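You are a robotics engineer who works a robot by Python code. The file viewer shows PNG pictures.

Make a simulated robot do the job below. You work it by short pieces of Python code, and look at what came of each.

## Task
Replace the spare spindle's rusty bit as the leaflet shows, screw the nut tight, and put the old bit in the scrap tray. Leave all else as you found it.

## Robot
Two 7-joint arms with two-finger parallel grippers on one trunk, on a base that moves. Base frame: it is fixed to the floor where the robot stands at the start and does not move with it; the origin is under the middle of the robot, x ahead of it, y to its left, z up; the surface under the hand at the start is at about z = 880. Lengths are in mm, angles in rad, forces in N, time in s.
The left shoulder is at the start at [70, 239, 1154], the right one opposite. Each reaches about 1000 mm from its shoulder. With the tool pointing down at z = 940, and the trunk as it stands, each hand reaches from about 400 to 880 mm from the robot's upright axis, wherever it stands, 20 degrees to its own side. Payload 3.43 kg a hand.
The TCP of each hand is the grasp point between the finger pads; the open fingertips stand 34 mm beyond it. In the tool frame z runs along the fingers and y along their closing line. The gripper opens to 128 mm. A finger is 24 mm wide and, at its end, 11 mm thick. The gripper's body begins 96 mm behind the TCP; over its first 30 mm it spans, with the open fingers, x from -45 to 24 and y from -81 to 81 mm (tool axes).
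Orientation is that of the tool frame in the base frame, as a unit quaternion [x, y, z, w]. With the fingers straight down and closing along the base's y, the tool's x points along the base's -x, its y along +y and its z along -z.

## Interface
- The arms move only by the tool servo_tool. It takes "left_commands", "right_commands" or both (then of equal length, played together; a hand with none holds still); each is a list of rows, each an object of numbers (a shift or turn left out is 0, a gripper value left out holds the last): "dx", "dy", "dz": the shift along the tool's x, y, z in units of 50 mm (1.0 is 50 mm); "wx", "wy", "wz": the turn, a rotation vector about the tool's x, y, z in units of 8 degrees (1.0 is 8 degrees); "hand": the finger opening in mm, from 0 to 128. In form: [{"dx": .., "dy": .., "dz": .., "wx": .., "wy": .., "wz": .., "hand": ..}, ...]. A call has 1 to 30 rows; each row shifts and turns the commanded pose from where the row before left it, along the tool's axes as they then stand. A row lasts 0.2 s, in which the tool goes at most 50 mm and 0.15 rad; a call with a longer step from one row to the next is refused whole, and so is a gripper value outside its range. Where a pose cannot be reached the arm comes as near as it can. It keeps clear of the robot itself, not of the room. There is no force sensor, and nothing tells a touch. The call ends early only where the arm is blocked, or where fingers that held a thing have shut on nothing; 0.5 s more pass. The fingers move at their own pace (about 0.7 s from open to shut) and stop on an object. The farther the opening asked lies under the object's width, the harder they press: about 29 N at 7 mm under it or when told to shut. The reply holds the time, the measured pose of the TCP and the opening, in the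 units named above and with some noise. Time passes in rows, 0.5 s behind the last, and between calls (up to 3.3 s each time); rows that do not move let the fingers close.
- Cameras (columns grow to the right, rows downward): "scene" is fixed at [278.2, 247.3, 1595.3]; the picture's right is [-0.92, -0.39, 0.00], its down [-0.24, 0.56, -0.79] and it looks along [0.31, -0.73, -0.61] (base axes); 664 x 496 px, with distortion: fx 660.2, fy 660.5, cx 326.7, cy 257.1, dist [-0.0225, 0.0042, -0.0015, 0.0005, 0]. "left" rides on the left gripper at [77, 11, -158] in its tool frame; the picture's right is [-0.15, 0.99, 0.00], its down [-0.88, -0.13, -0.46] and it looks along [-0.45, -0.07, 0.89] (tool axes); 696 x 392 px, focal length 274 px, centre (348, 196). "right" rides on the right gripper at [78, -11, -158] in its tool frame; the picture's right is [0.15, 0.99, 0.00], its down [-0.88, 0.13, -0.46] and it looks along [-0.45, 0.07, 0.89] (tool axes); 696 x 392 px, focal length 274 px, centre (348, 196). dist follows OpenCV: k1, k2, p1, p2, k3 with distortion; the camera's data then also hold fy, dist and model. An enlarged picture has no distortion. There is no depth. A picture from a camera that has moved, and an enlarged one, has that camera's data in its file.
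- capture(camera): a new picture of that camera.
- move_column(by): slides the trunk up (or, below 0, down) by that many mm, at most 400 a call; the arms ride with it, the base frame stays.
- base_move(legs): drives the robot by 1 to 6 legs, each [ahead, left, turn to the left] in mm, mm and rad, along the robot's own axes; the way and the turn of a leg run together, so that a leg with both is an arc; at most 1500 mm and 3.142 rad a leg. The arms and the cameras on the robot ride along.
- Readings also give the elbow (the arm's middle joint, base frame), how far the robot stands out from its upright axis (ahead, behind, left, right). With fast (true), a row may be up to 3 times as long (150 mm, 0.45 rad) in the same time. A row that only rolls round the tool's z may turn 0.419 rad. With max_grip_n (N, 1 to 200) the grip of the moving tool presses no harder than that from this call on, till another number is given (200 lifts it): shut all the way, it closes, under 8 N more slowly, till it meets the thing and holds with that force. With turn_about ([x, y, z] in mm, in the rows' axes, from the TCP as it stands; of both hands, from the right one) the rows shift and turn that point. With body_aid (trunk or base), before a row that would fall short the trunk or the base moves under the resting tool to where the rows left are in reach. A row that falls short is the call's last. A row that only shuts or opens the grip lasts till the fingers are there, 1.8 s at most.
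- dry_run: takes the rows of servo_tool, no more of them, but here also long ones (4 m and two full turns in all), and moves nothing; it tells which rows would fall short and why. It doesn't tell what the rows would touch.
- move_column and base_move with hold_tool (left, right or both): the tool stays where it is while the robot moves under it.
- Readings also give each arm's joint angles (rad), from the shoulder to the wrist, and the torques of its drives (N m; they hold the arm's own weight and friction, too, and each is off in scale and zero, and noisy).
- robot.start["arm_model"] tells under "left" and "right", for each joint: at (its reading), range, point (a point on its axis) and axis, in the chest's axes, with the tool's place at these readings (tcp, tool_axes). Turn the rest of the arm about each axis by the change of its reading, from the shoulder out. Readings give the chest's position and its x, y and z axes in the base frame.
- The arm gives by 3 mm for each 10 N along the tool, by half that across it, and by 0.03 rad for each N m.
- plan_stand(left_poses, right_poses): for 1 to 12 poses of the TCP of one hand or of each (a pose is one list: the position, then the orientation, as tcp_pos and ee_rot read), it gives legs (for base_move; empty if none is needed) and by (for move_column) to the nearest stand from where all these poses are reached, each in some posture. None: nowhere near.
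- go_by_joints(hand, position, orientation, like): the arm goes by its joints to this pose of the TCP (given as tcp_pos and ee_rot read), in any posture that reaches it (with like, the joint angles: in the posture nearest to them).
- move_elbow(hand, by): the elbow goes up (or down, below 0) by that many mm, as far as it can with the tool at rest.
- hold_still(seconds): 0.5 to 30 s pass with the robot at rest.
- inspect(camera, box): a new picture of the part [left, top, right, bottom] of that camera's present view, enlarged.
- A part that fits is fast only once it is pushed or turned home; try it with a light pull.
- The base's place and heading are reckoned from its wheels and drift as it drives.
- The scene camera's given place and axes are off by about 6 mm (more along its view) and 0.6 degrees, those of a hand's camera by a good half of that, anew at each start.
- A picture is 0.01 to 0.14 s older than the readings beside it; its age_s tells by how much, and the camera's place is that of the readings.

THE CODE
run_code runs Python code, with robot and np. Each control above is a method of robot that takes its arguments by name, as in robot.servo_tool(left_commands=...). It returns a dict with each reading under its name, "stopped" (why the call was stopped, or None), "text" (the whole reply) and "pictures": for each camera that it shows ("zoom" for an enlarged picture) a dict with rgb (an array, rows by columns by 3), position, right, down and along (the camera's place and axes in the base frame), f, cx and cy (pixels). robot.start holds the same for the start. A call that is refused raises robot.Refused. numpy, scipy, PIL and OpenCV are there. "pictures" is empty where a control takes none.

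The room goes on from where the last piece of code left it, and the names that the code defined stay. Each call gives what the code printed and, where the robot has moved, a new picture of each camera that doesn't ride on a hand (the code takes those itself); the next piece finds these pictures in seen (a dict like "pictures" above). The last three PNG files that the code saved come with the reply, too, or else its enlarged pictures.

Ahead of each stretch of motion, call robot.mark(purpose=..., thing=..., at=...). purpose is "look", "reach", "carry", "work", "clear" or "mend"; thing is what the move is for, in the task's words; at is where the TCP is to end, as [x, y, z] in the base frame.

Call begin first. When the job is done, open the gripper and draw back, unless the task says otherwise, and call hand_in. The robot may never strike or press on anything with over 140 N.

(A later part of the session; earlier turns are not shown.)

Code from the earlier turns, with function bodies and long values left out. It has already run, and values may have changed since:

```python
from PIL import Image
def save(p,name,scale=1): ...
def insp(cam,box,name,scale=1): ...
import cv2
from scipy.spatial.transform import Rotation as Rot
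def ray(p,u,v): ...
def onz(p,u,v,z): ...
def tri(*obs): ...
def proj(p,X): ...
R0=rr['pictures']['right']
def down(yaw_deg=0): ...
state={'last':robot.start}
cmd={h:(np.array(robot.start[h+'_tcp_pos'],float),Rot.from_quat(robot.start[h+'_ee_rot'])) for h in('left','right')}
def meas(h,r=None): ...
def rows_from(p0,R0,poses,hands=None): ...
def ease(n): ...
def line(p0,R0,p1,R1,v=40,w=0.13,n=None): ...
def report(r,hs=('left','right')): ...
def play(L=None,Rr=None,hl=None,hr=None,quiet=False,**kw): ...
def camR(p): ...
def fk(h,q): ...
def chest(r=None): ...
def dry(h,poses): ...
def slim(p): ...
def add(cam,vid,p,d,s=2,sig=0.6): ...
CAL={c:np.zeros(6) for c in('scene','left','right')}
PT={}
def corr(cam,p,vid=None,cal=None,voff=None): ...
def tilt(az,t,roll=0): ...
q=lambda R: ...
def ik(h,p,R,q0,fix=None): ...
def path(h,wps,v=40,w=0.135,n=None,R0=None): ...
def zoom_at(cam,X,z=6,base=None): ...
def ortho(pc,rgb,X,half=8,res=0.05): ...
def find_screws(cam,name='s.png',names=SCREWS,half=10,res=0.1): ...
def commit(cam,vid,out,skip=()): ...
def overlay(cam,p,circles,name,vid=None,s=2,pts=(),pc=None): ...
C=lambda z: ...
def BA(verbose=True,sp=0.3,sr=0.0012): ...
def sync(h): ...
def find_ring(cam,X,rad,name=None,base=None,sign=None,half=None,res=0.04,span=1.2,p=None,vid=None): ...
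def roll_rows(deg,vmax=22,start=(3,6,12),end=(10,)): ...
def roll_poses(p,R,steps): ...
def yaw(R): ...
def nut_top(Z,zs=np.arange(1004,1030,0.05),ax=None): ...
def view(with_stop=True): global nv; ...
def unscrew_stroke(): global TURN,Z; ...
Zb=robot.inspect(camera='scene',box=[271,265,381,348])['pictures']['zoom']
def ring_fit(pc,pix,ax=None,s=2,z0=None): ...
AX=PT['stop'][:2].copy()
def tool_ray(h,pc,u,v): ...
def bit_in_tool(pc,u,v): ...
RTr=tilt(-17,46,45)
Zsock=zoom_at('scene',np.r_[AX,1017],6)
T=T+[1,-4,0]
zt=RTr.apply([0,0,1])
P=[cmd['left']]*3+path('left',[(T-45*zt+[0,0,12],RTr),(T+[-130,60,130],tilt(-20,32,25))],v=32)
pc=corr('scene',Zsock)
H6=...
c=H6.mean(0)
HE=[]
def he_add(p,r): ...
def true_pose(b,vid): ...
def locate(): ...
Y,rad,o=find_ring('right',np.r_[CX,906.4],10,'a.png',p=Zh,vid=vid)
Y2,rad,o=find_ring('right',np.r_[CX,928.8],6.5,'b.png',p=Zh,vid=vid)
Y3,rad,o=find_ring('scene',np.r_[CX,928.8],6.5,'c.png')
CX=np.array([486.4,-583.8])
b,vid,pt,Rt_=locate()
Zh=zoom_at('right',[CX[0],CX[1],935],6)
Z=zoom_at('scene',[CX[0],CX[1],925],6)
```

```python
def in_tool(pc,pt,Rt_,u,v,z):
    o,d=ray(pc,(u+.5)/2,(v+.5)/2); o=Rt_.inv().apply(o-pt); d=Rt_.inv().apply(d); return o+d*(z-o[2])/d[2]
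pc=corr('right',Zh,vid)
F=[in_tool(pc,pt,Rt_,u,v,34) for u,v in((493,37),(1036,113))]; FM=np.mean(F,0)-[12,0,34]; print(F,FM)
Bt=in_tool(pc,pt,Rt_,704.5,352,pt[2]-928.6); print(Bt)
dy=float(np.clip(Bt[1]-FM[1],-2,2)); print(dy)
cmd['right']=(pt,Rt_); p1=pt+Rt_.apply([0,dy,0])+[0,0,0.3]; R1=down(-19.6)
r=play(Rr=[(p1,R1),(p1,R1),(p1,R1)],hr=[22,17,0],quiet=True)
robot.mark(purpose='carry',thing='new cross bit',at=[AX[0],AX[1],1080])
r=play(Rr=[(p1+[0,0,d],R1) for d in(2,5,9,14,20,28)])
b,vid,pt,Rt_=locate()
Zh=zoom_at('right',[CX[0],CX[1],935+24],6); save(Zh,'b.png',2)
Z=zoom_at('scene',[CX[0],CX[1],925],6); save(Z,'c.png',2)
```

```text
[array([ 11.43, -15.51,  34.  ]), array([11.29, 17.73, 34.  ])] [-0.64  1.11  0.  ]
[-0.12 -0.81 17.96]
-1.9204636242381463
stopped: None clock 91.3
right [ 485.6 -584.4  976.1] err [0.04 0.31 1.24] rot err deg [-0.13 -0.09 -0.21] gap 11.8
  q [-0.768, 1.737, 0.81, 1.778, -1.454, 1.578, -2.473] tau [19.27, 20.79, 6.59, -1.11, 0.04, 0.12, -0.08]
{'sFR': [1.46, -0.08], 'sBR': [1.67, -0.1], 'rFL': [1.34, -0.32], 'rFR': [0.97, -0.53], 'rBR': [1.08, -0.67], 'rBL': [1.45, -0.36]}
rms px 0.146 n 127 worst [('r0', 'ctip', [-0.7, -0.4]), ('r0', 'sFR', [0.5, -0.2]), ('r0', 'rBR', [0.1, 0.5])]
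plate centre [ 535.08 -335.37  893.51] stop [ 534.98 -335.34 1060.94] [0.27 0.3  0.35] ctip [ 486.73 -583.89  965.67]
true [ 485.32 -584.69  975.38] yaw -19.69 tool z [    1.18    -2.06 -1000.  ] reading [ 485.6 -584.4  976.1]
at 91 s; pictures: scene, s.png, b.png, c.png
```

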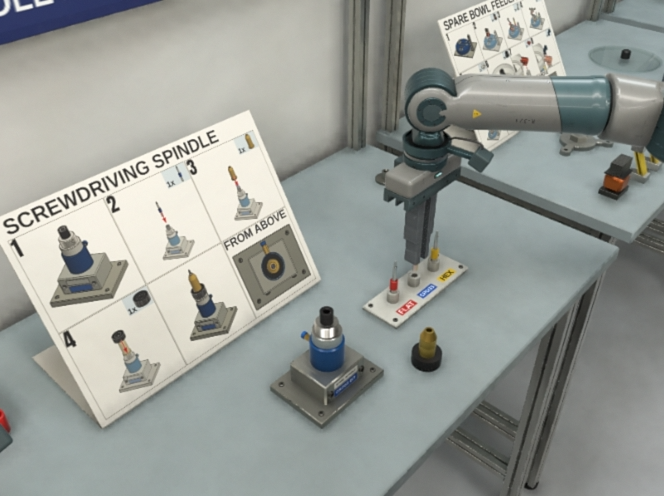

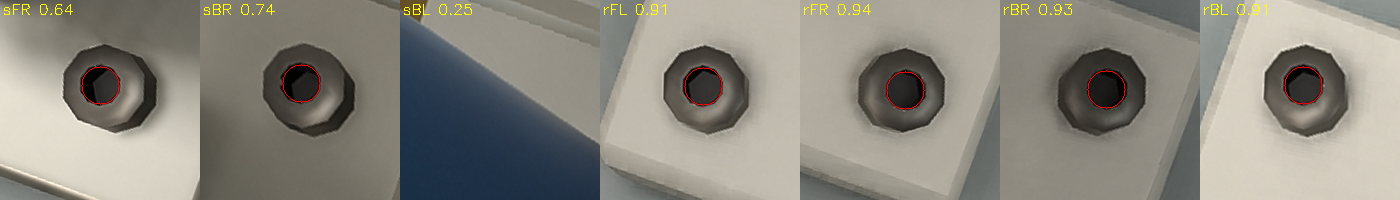

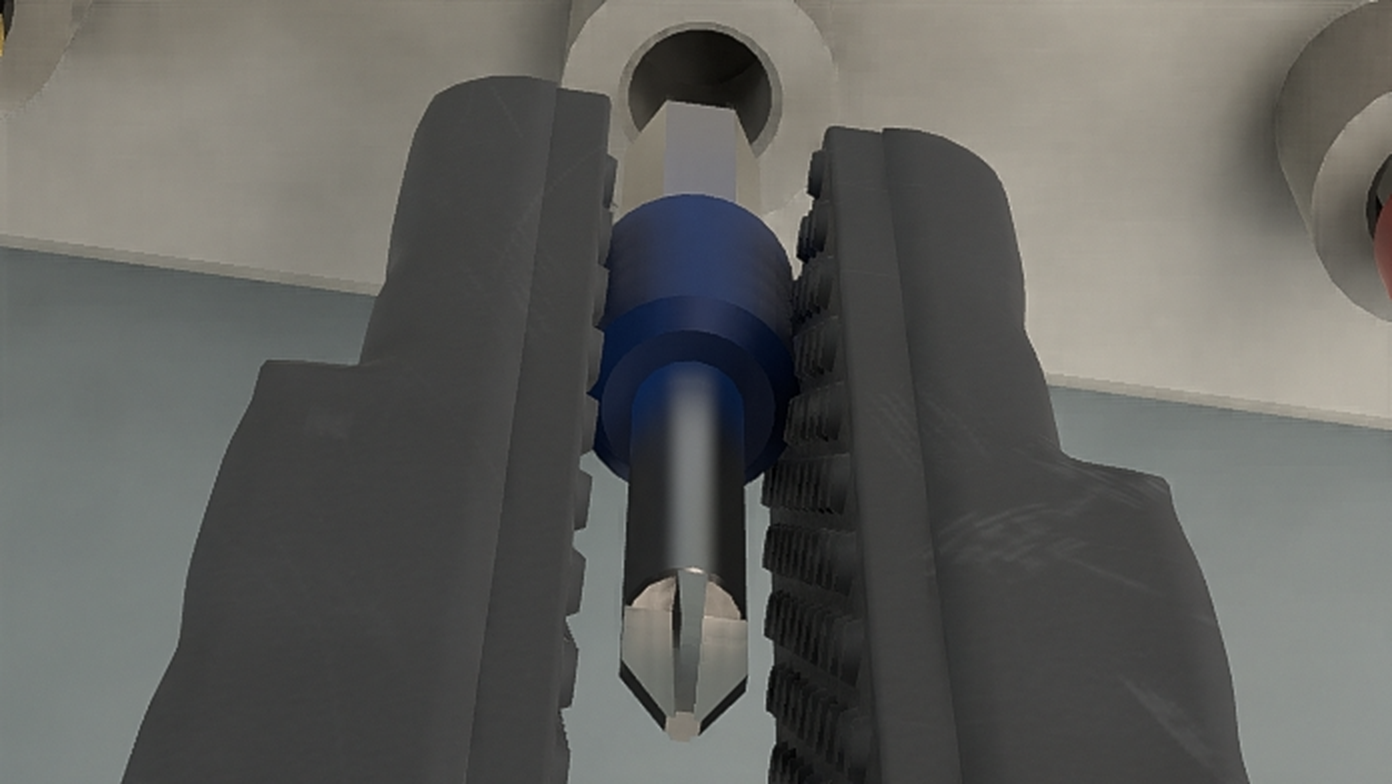

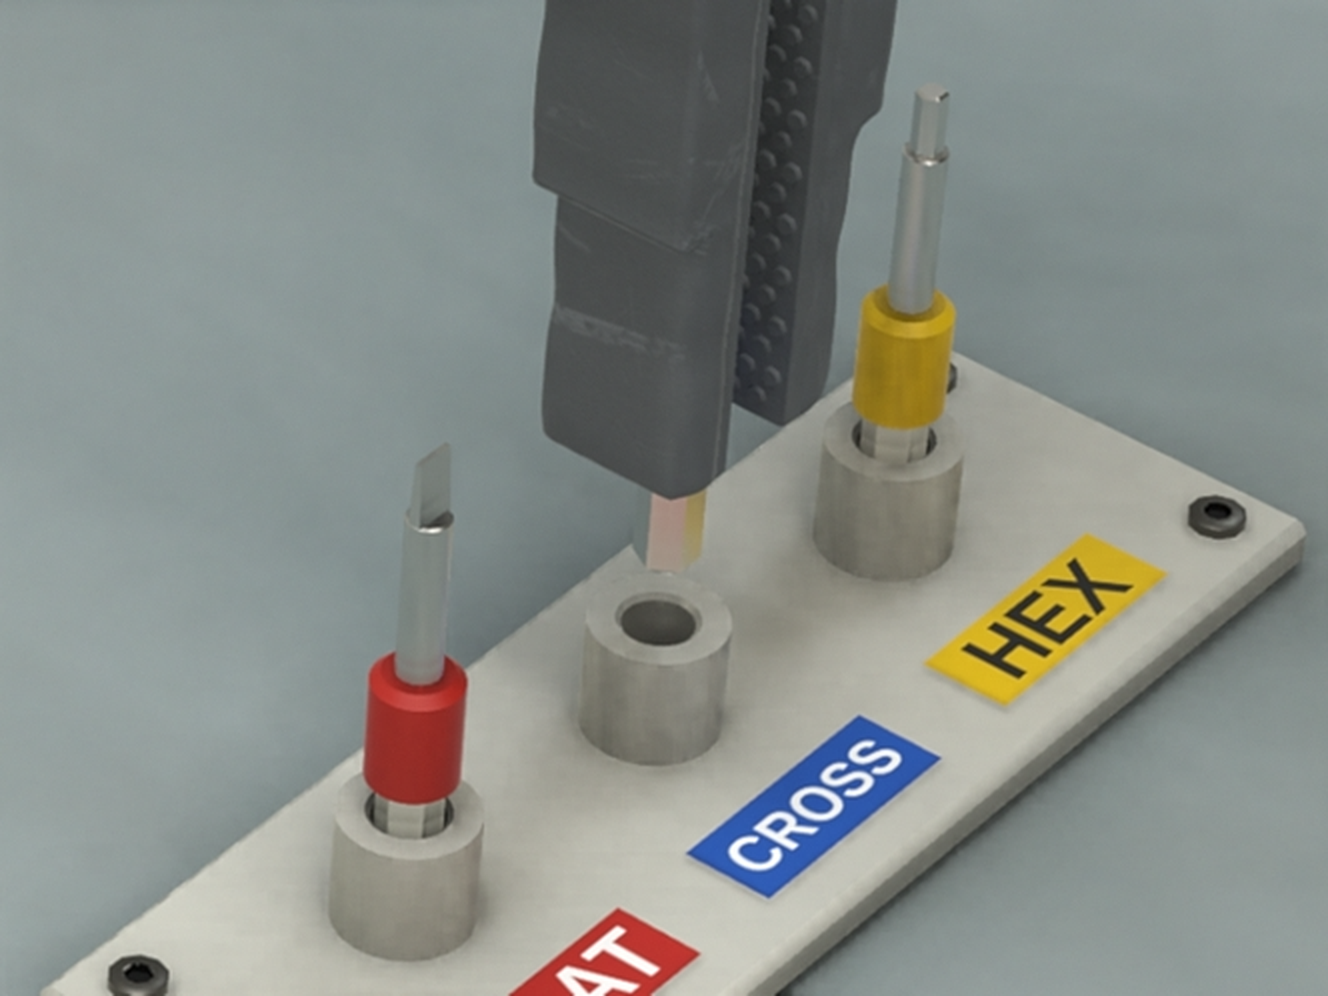

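```python
pc=corr('right',Zh,vid)
a,b_=in_tool(pc,pt,Rt_,667,100,57.6),in_tool(pc,pt,Rt_,734,108,57.6); print(a,b_,'flat turn',np.degrees(np.arctan2((b_-a)[0],(b_-a)[1])))
print('tip',in_tool(pc,pt,Rt_,682,726,-18.8),'collar top',in_tool(pc,pt,Rt_,689,420,16.8))
AX=PT['stop'][:2].copy()
cmd['right']=(pt,Rt_); R1=down(-19.6); off=R1.apply([-0.2,1.1,0]); H=np.r_[AX,0]-off
P=path('right',[([486,-582,1040],R1),([505,-480,1098],R1),(H+[-3,-15,1098],R1),(H+[0,0,1081],R1)],v=35)
r=play(Rr=P)
b,vid,pt,Rt_=locate()
Zh=zoom_at('right',np.r_[AX,1045],6); save(Zh,'b.png',2)
Z=zoom_at('scene',np.r_[AX,1017],6); save(Z,'c.png',2)
```

```text
[ 3.1  -1.45 57.6 ] [ 3.18  3.14 57.6 ] flat turn 1.042492625532689
tip [ -0.99   1.04 -18.8 ] collar top [-1.47  1.1  16.8 ]
stopped: None clock 94.2
right [ 534.6 -336.8 1080.2] err [ 0.18 -0.49 -0.8 ] rot err deg [-0.25 -0.07  0.02] gap 11.8
  q [-0.768, 2.229, 0.932, 1.927, -1.133, 1.456, -1.963] tau [26.47, 11.86, 5.92, -3.38, -0.05, -0.01, 0.04]
{'sFL': [-0.59, -0.29], 'sFR': [-0.34, -0.16], 'sBR': [-0.46, 0.06], 'sBL': [-0.71, -0.15], 'rFL': [-0.14, 0.05], 'rFR': [0.31, -0.03], 'rBL': [-0.17, 0.15]}
rms px 0.144 n 134 worst [('r0', 'ctip', [-0.7, -0.4]), ('r0', 'sFR', [0.5, -0.2]), ('r0', 'rFR', [-0.2, 0.5])]
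plate centre [ 535.05 -335.37  893.51] stop [ 534.96 -335.34 1060.92] [0.26 0.28 0.34] ctip [ 486.72 -583.87  965.66]
true [ 534.37 -335.99 1080.79] yaw -19.67 tool z [   0.93   -3.17 -999.99] reading [ 534.6 -336.8 1080.2]
at 94 s; pictures: scene, s.png, b.png, c.png
```

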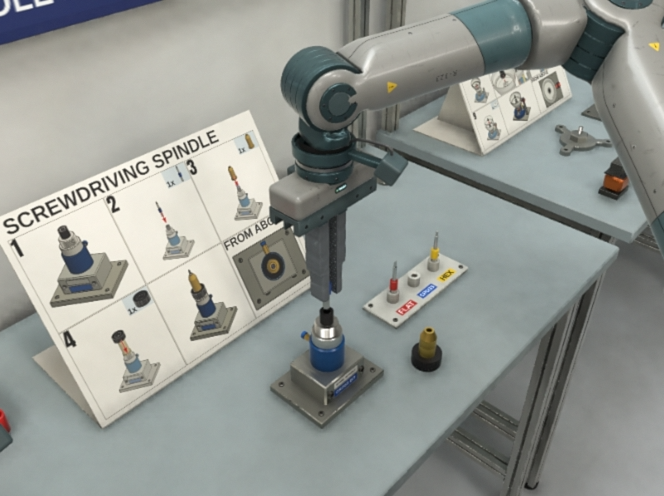

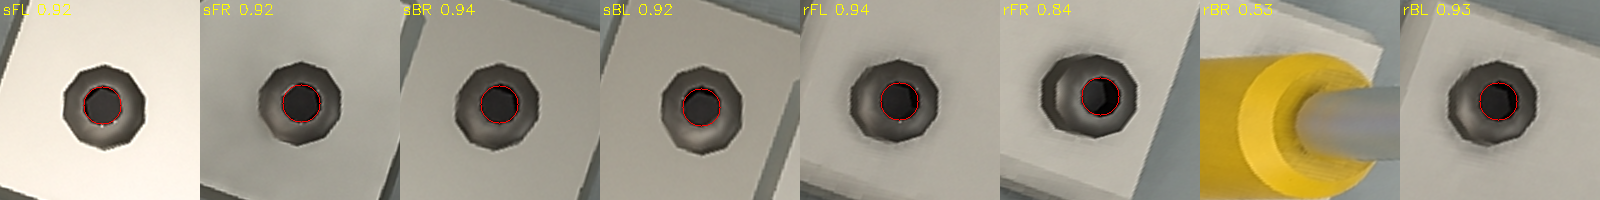

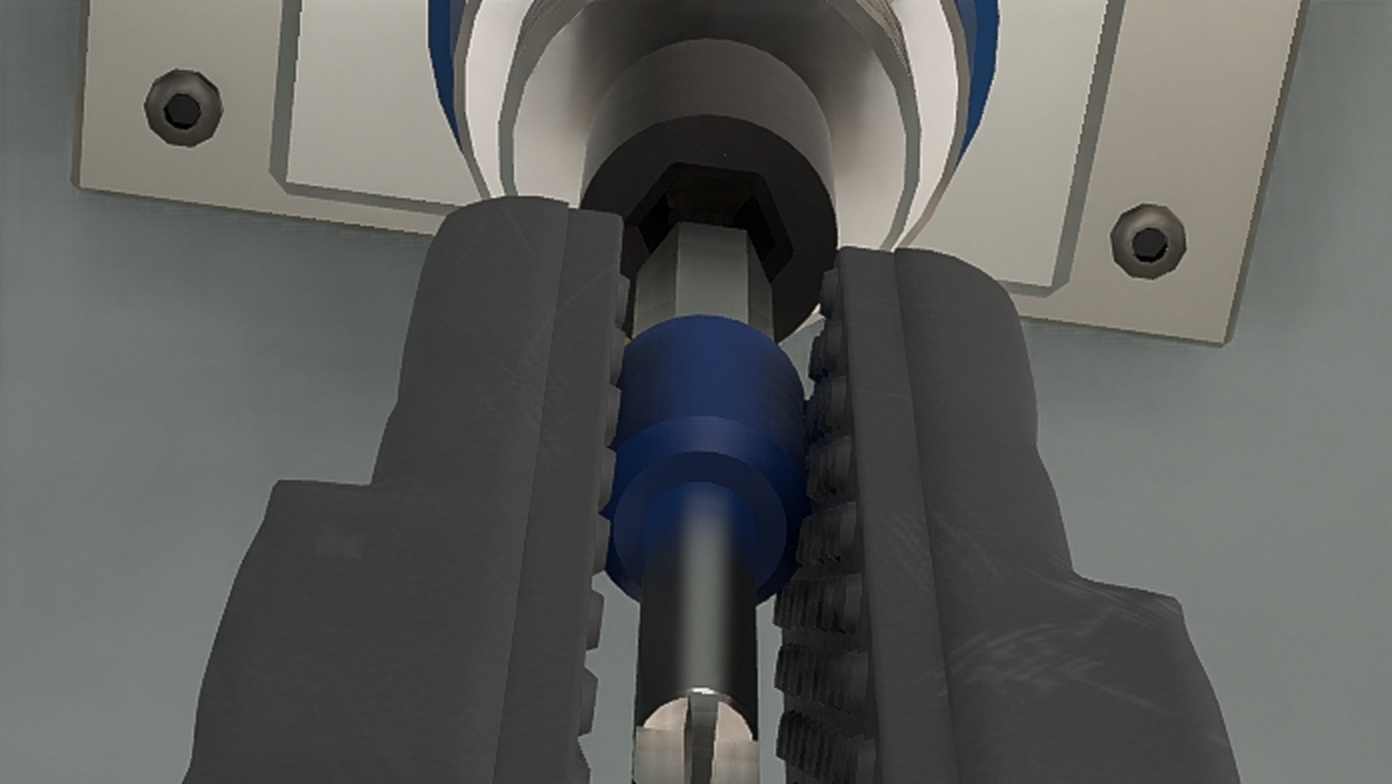

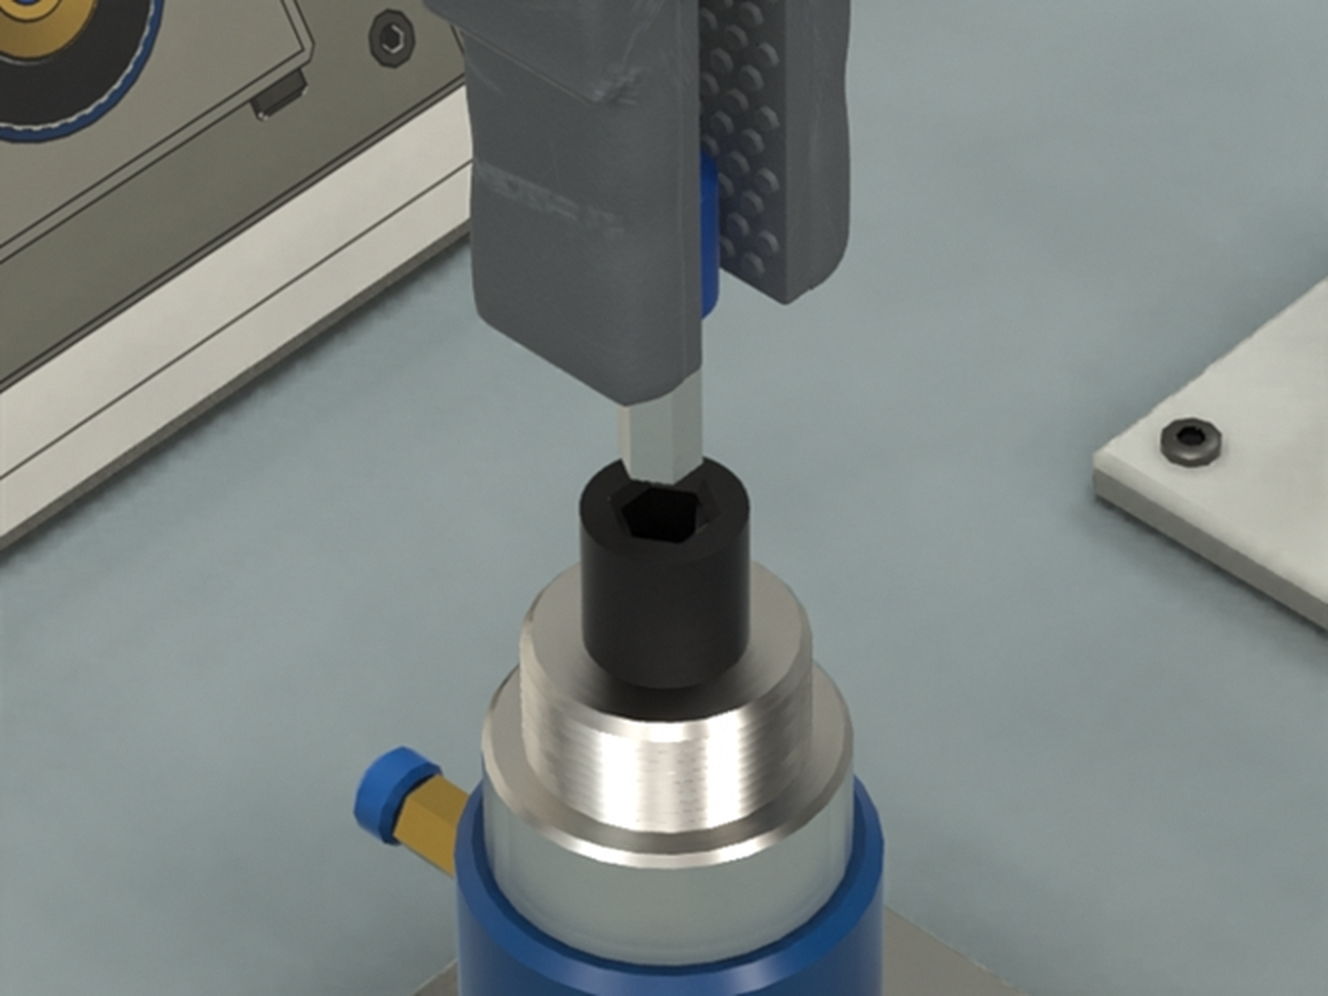

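```python
pc=corr('right',Zh,vid); ps=corr('scene',Z)
t2=lambda a,b_:tri((pc,(a[0]+.5)/2,(a[1]+.5)/2),(ps,(b_[0]+.5)/2,(b_[1]+.5)/2))
A=[t2((679,222),(703,462)),t2((746,230),(672,482))]; B=[t2((672,162),(721,516)),t2((761,173),(680,545))]; print(A,B)
xw=R1.apply([1,0,0])
wa=np.linalg.norm(A[0][0]-A[1][0]); wb=np.linalg.norm(B[0][0]-B[1][0])
ca=(A[0][0]+A[1][0])/2-xw*wa*0.866; cb=(B[0][0]+B[1][0])/2-xw*wb*0.866; print(wa,wb,ca,cb,cb-ca)
d=np.clip((cb-ca)[:2],-0.6,0.6)
p0,R0c=cmd['right']; p1=p0+np.r_[d,0]; R2=Rot.from_euler('z',-0.4,degrees=True)*R0c
robot.mark(purpose='work',thing='new cross bit',at=[p1[0],p1[1],1057])
r=play(Rr=[(p1-[0,0,s],R2) for s in(1.5,3.5,5.5,7.5,10)])
Zh=zoom_at('right',np.r_[AX,1035],6); save(Zh,'b.png',2)
Z=zoom_at('scene',np.r_[AX,1017],6); save(Z,'c.png',2)
```

```text
[(array([ 530.8 , -336.22, 1024.08]), [0.1, 0.1]), (array([ 532.39, -331.86, 1024.17]), [0.2, 0.2])] [(array([ 528.89, -336.46, 1016.79]), [0.0, 0.0]), (array([ 531.05, -330.55, 1016.72]), [0.1, 0.1])]
4.634204205270315 6.287193445458168 [ 535.38 -335.39 1024.12] [ 535.1  -335.33 1016.76] [-0.28  0.05 -7.37]
stopped: None clock 95.6
right [ 534.  -335.2 1071.2] err [-0.15  1.06  0.2 ] rot err deg [-0.11  0.02  0.42] gap 11.8
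  q [-0.794, 2.22, 0.942, 1.937, -1.154, 1.449, -1.953] tau [26.57, 11.58, 5.86, -4.04, -0.1, -0.06, -0.08]
at 96 s; pictures: scene, b.png, c.png
```

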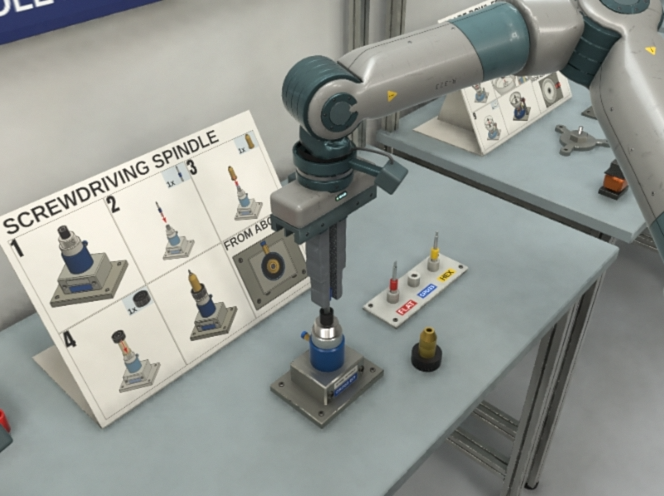

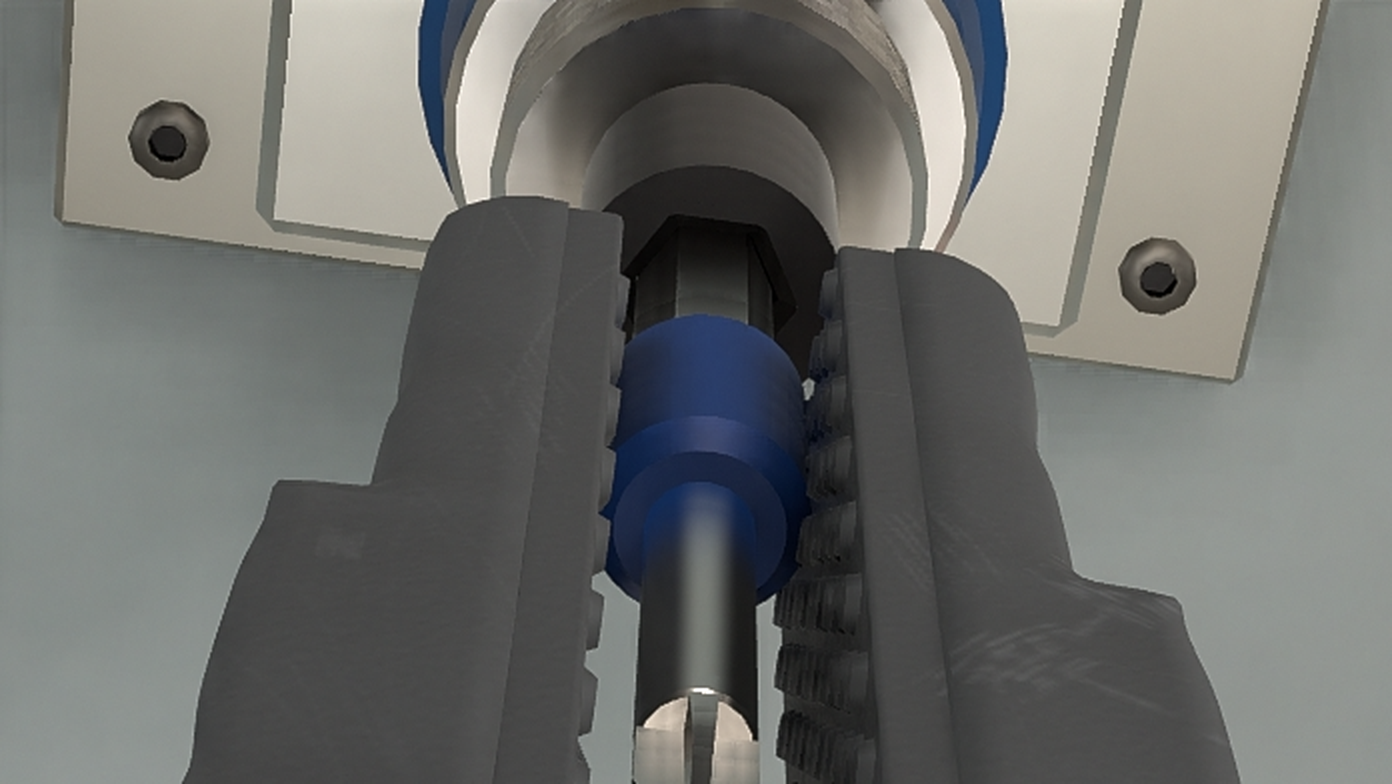

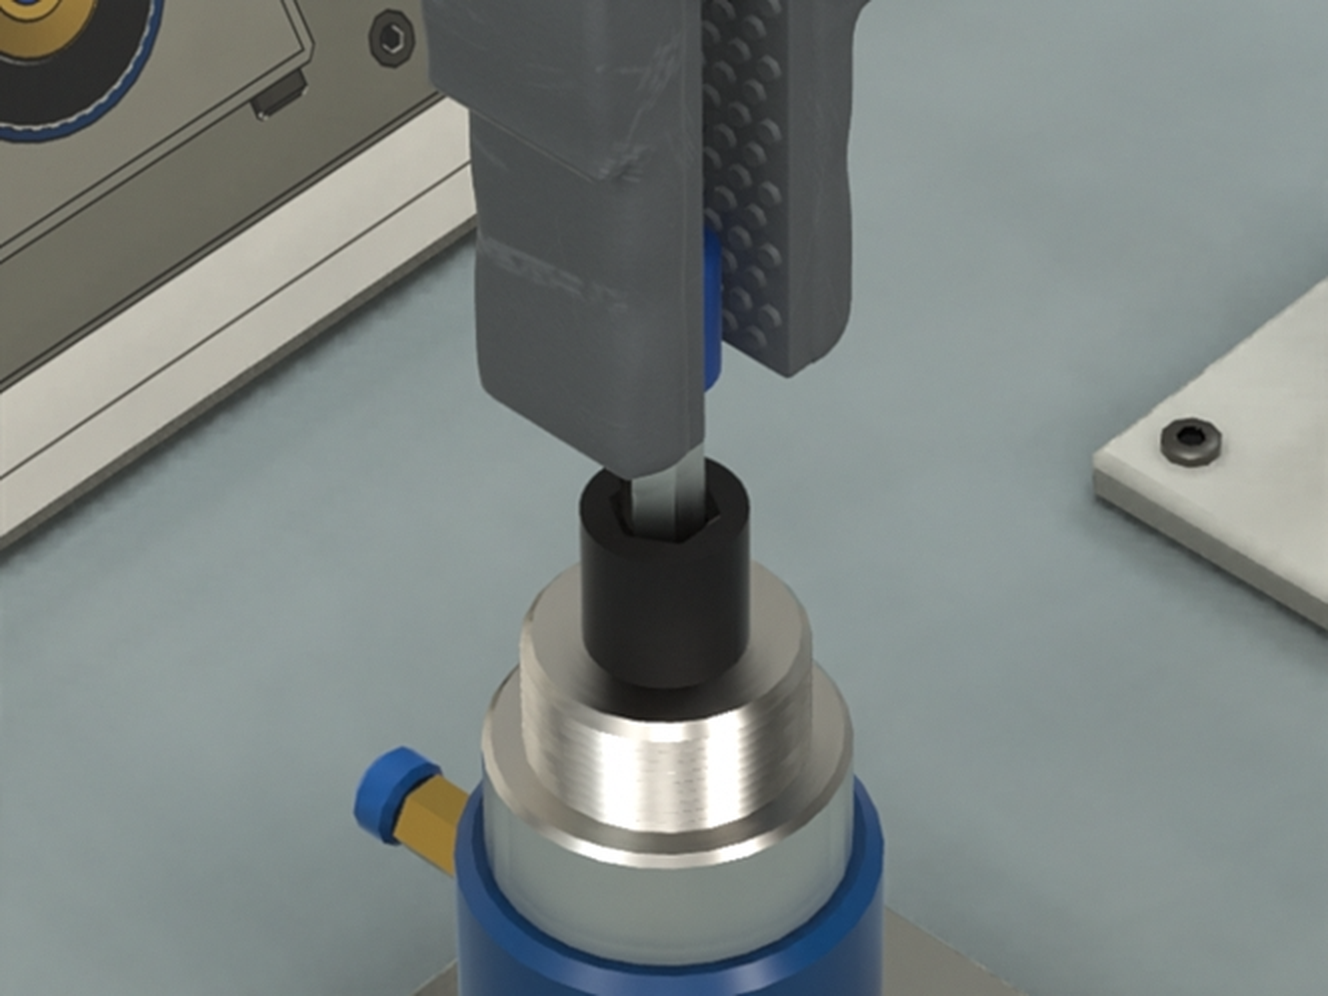

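```python
p0,R0c=cmd['right']
r=play(Rr=[(p0-[0,0,s],R0c) for s in(2.5,5.5,8.5,11.5,14,16.5,19)])
b,vid,pt,Rt_=locate()
Zh=zoom_at('right',np.r_[AX,1035],6); save(Zh,'b.png',2)
Z=zoom_at('scene',np.r_[AX,1040],6); save(Z,'c.png',2)
```

```text
stopped: None clock 97.4
right [ 533.5 -336.3 1058.9] err [-0.65 -0.04  6.9 ] rot err deg [-0.15 -0.21  0.3 ] gap 11.8
  q [-0.81, 2.217, 0.929, 1.95, -1.175, 1.421, -1.946] tau [19.74, 10.8, 3.24, -1.78, -0.19, -0.36, -0.05]
{'sFL': [-0.04, -0.24], 'sFR': [-0.06, -0.24], 'sBR': [-0.08, -0.26], 'sBL': [-0.08, -0.27], 'rFL': [-0.09, -0.42], 'rFR': [-0.26, -1.03], 'rBL': [-0.08, -0.44]}
rms px 0.141 n 141 worst [('r0', 'ctip', [-0.7, -0.4]), ('r0', 'sFR', [0.5, -0.2]), ('r0', 'rFR', [-0.2, 0.4])]
plate centre [ 535.08 -335.36  893.5 ] stop [ 534.99 -335.33 1060.92] [0.25 0.27 0.34] ctip [ 486.72 -583.89  965.65]
true [ 534.13 -335.98 1058.02] yaw -19.73 tool z [    2.34    -2.   -1000.  ] reading [ 533.5 -336.3 1058.9]
at 97 s; pictures: scene, s.png, b.png, c.png
```

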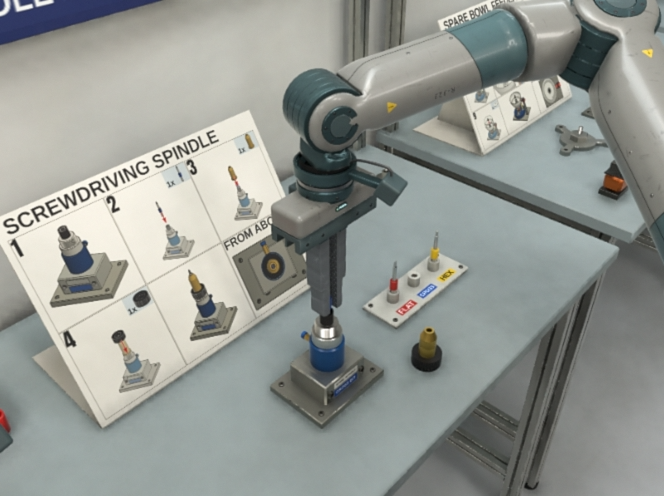

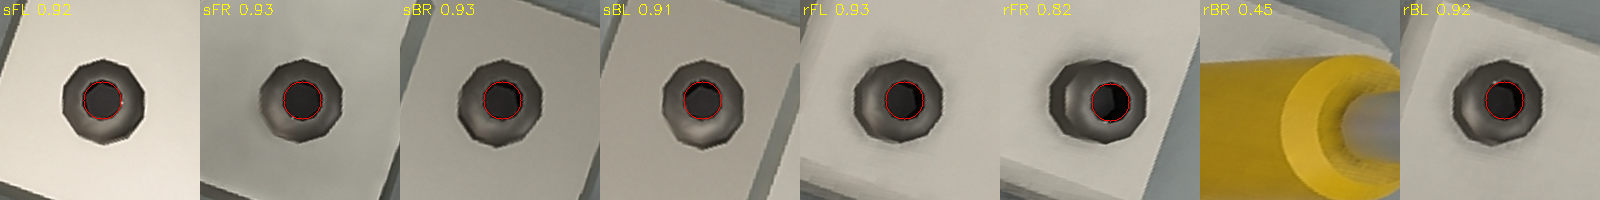

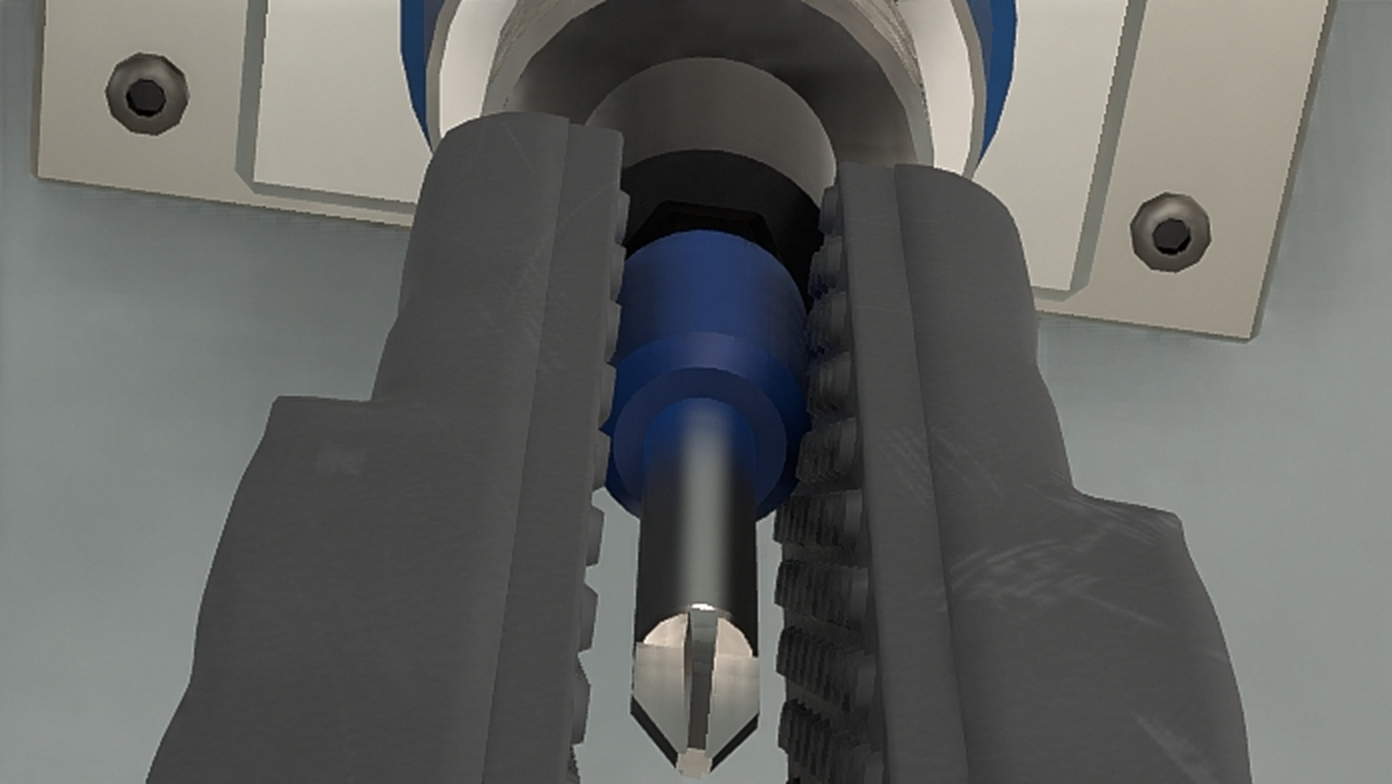

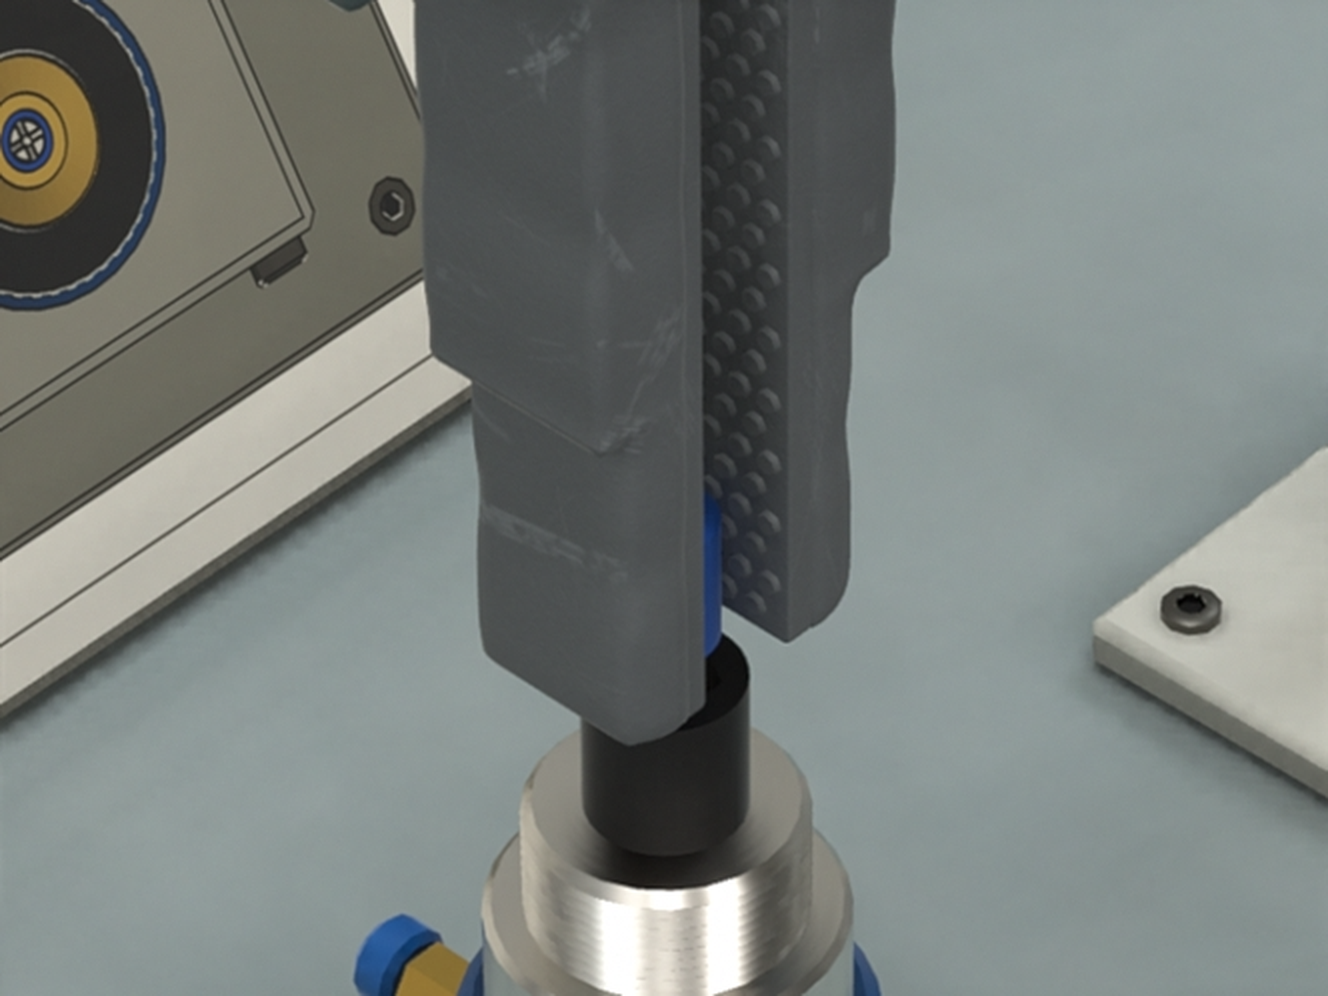

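```python
Zn=robot.inspect(camera='scene',box=[271,265,381,348])['pictures']['zoom']
def cmp_imgs(ps_,box,name,s=8,gam=0.6):
    ims=[]
    for p in ps_:
        a=np.asarray(p['rgb']).astype(np.float32)[box[1]:box[3],box[0]:box[2]]; a=(255*(a/255)**gam).astype(np.uint8)
        ims.append(cv2.resize(a,None,fx=s,fy=s,interpolation=cv2.INTER_CUBIC))
    Image.fromarray(np.hstack(ims)).save(name)
cmp_imgs([Zb,Zn],[320,165,390,290],'a.png')
```

```text
at 97 s; pictures: a.png
```

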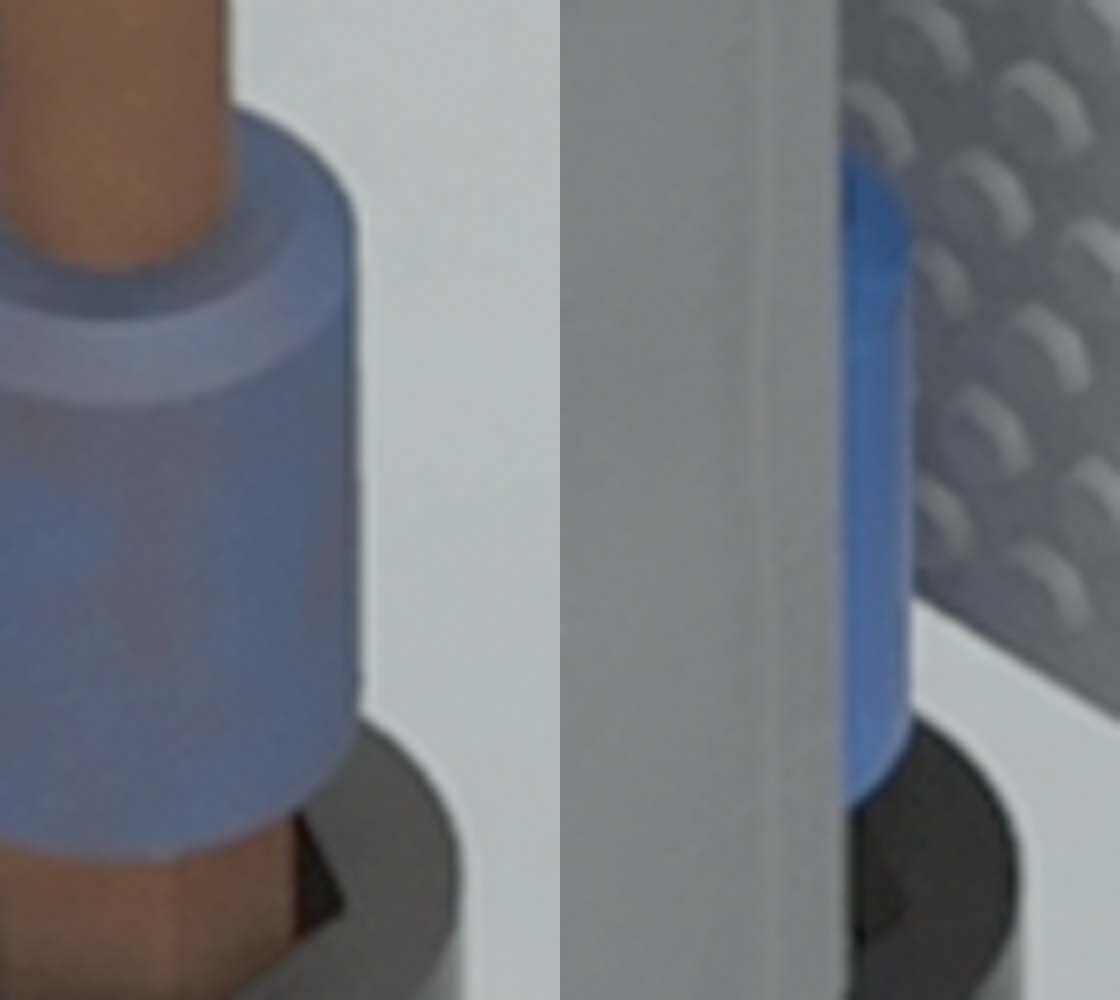

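```python
p0,R0c=cmd['right']
r=play(Rr=[(p0+[0,0,s],R0c) for s in(3.5,6.3,7.8)])
b,vid,pt,Rt_=locate()
Zn2=robot.inspect(camera='scene',box=[271,265,381,348])['pictures']['zoom']
cmp_imgs([Zb,Zn,Zn2],[330,165,390,290],'a.png')
```

```text
stopped: None clock 98.5
right [ 533.6 -334.4 1059.7] err [-0.55  1.86 -0.1 ] rot err deg [-0.23  0.04  0.3 ] gap 11.8
  q [-0.805, 2.222, 0.927, 1.95, -1.168, 1.426, -1.946] tau [28.73, 13.04, 6.6, -3.87, -0.04, -0.39, 0.04]
{'sFL': [0.83, 1.35], 'sFR': [0.82, 1.3], 'sBR': [0.83, 1.35], 'sBL': [0.88, 1.35], 'rFL': [0.84, 1.38], 'rFR': [0.95, 1.56], 'rBL': [0.83, 1.39]}
rms px 0.138 n 148 worst [('r0', 'ctip', [-0.7, -0.4]), ('r0', 'sFR', [0.5, -0.2]), ('r0', 'rFR', [-0.2, 0.4])]
plate centre [ 535.18 -335.33  893.5 ] stop [ 535.08 -335.31 1060.97] [0.25 0.27 0.34] ctip [ 486.75 -583.95  965.68]
true [ 533.96 -335.6  1059.33] yaw -19.7 tool z [  -0.32   -4.21 -999.99] reading [ 533.6 -334.4 1059.7]
at 98 s; pictures: scene, s.png, a.png
```

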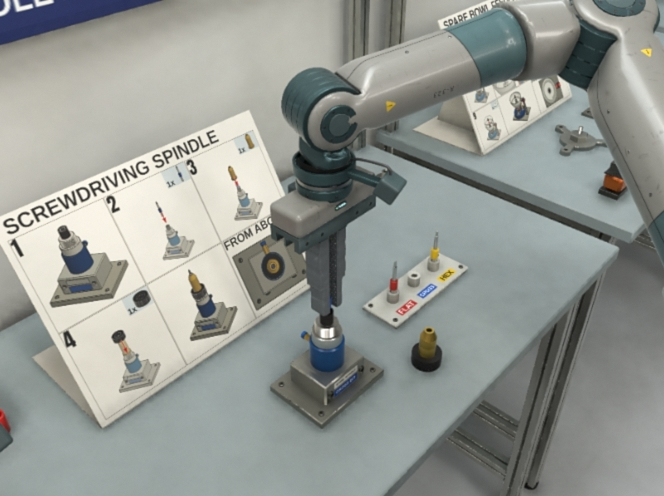

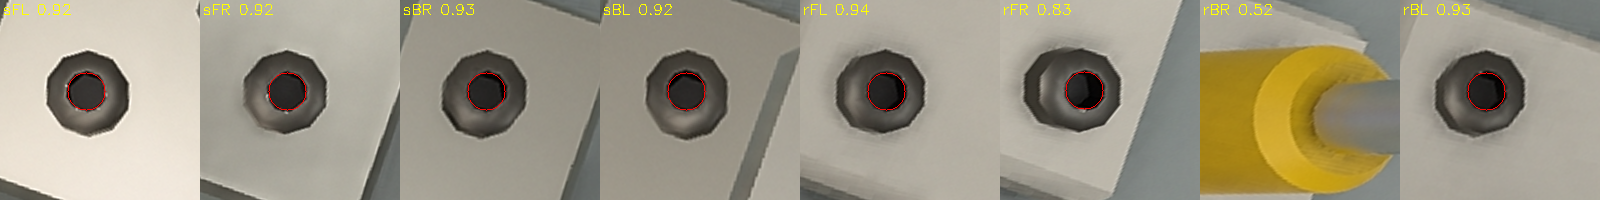

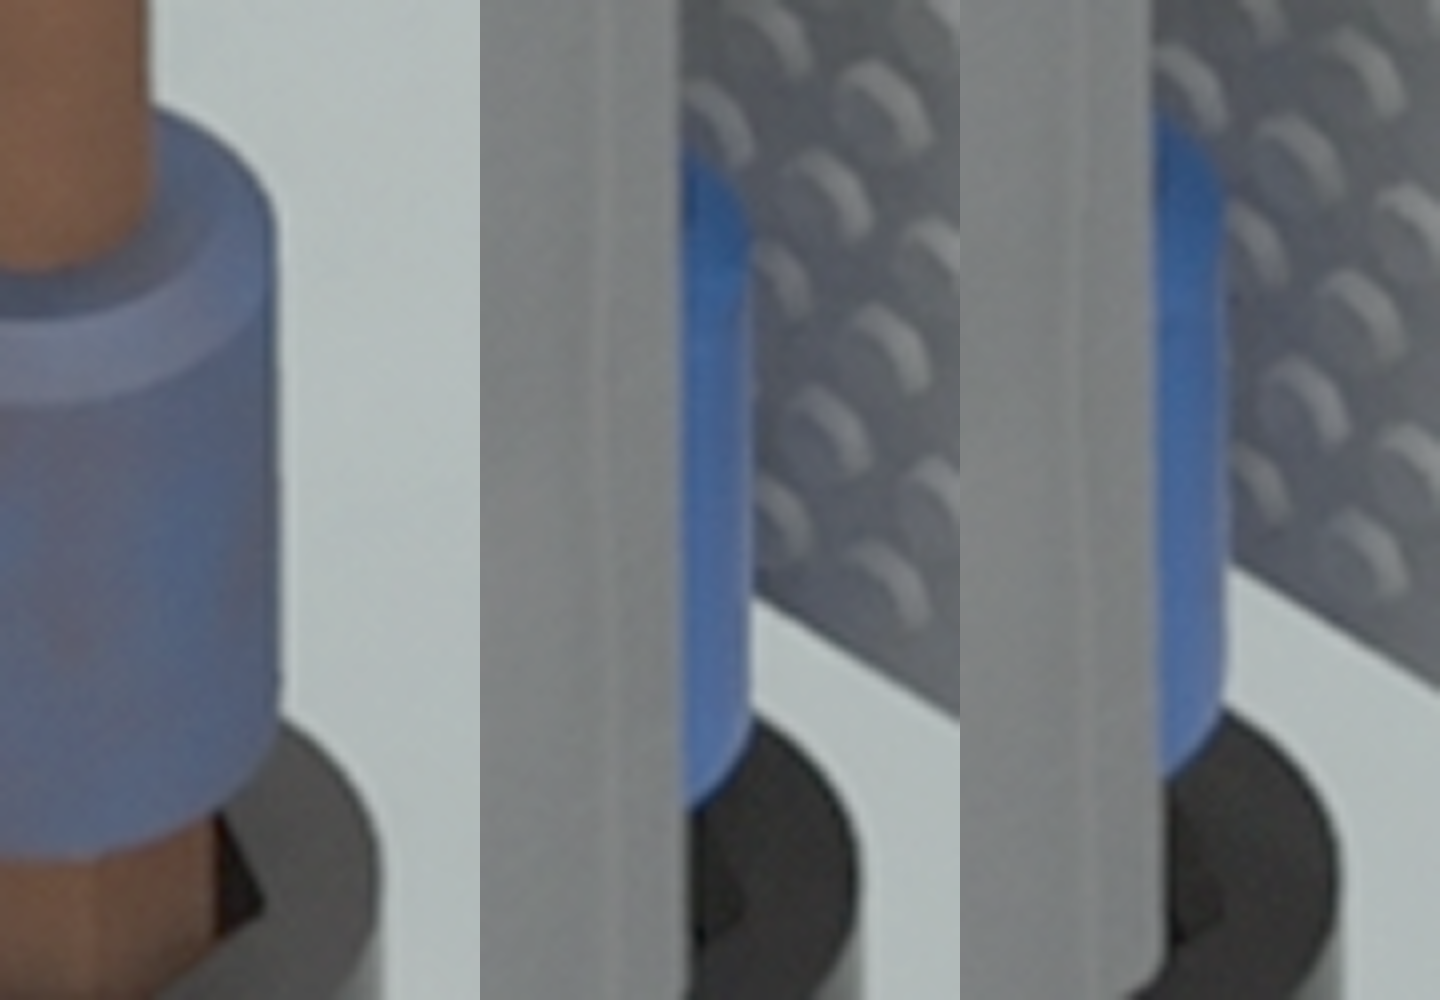

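```python
p0,R0c=cmd['right']; R3=Rot.from_rotvec([0.003,0,0])*R0c; p1=p0+[-0.1,-0.3,0]
robot.mark(purpose='work',thing='new cross bit',at=[p1[0],p1[1],1058])
r=play(Rr=[(p1+[0,0,s],R3) for s in(3,7,12,17,21)])
b,vid,pt,Rt_=locate()
Zh=zoom_at('right',np.r_[AX,1045],6); save(Zh,'b.png',2)
Z=zoom_at('scene',np.r_[AX,1017],6); save(Z,'c.png',2)
```

```text
stopped: None clock 99.9
right [ 534.3 -336.3 1081.6] err [0.25 0.26 0.8 ] rot err deg [-0.3  -0.09  0.42] gap 11.8
  q [-0.773, 2.227, 0.937, 1.927, -1.138, 1.457, -1.963] tau [27.85, 13.04, 5.97, -3.87, 0.04, 0.12, 0.07]
{'sFL': [-0.36, -0.77], 'sFR': [-0.09, -0.71], 'sBR': [-0.15, -0.61], 'sBL': [-0.34, -0.65], 'rFL': [0.08, -0.71], 'rFR': [0.36, -0.91], 'rBL': [0.05, -0.67]}
rms px 0.137 n 155 worst [('r0', 'ctip', [-0.7, -0.4]), ('r0', 'sFR', [0.5, -0.2]), ('r0', 'rFR', [-0.2, 0.5])]
plate centre [ 535.14 -335.36  893.5 ] stop [ 535.04 -335.33 1060.95] [0.24 0.26 0.33] ctip [ 486.72 -583.93  965.67]
true [ 534.29 -336.22 1080.65] yaw -19.66 tool z [    2.58    -1.73 -1000.  ] reading [ 534.3 -336.3 1081.6]
at 100 s; pictures: scene, s.png, b.png, c.png
```

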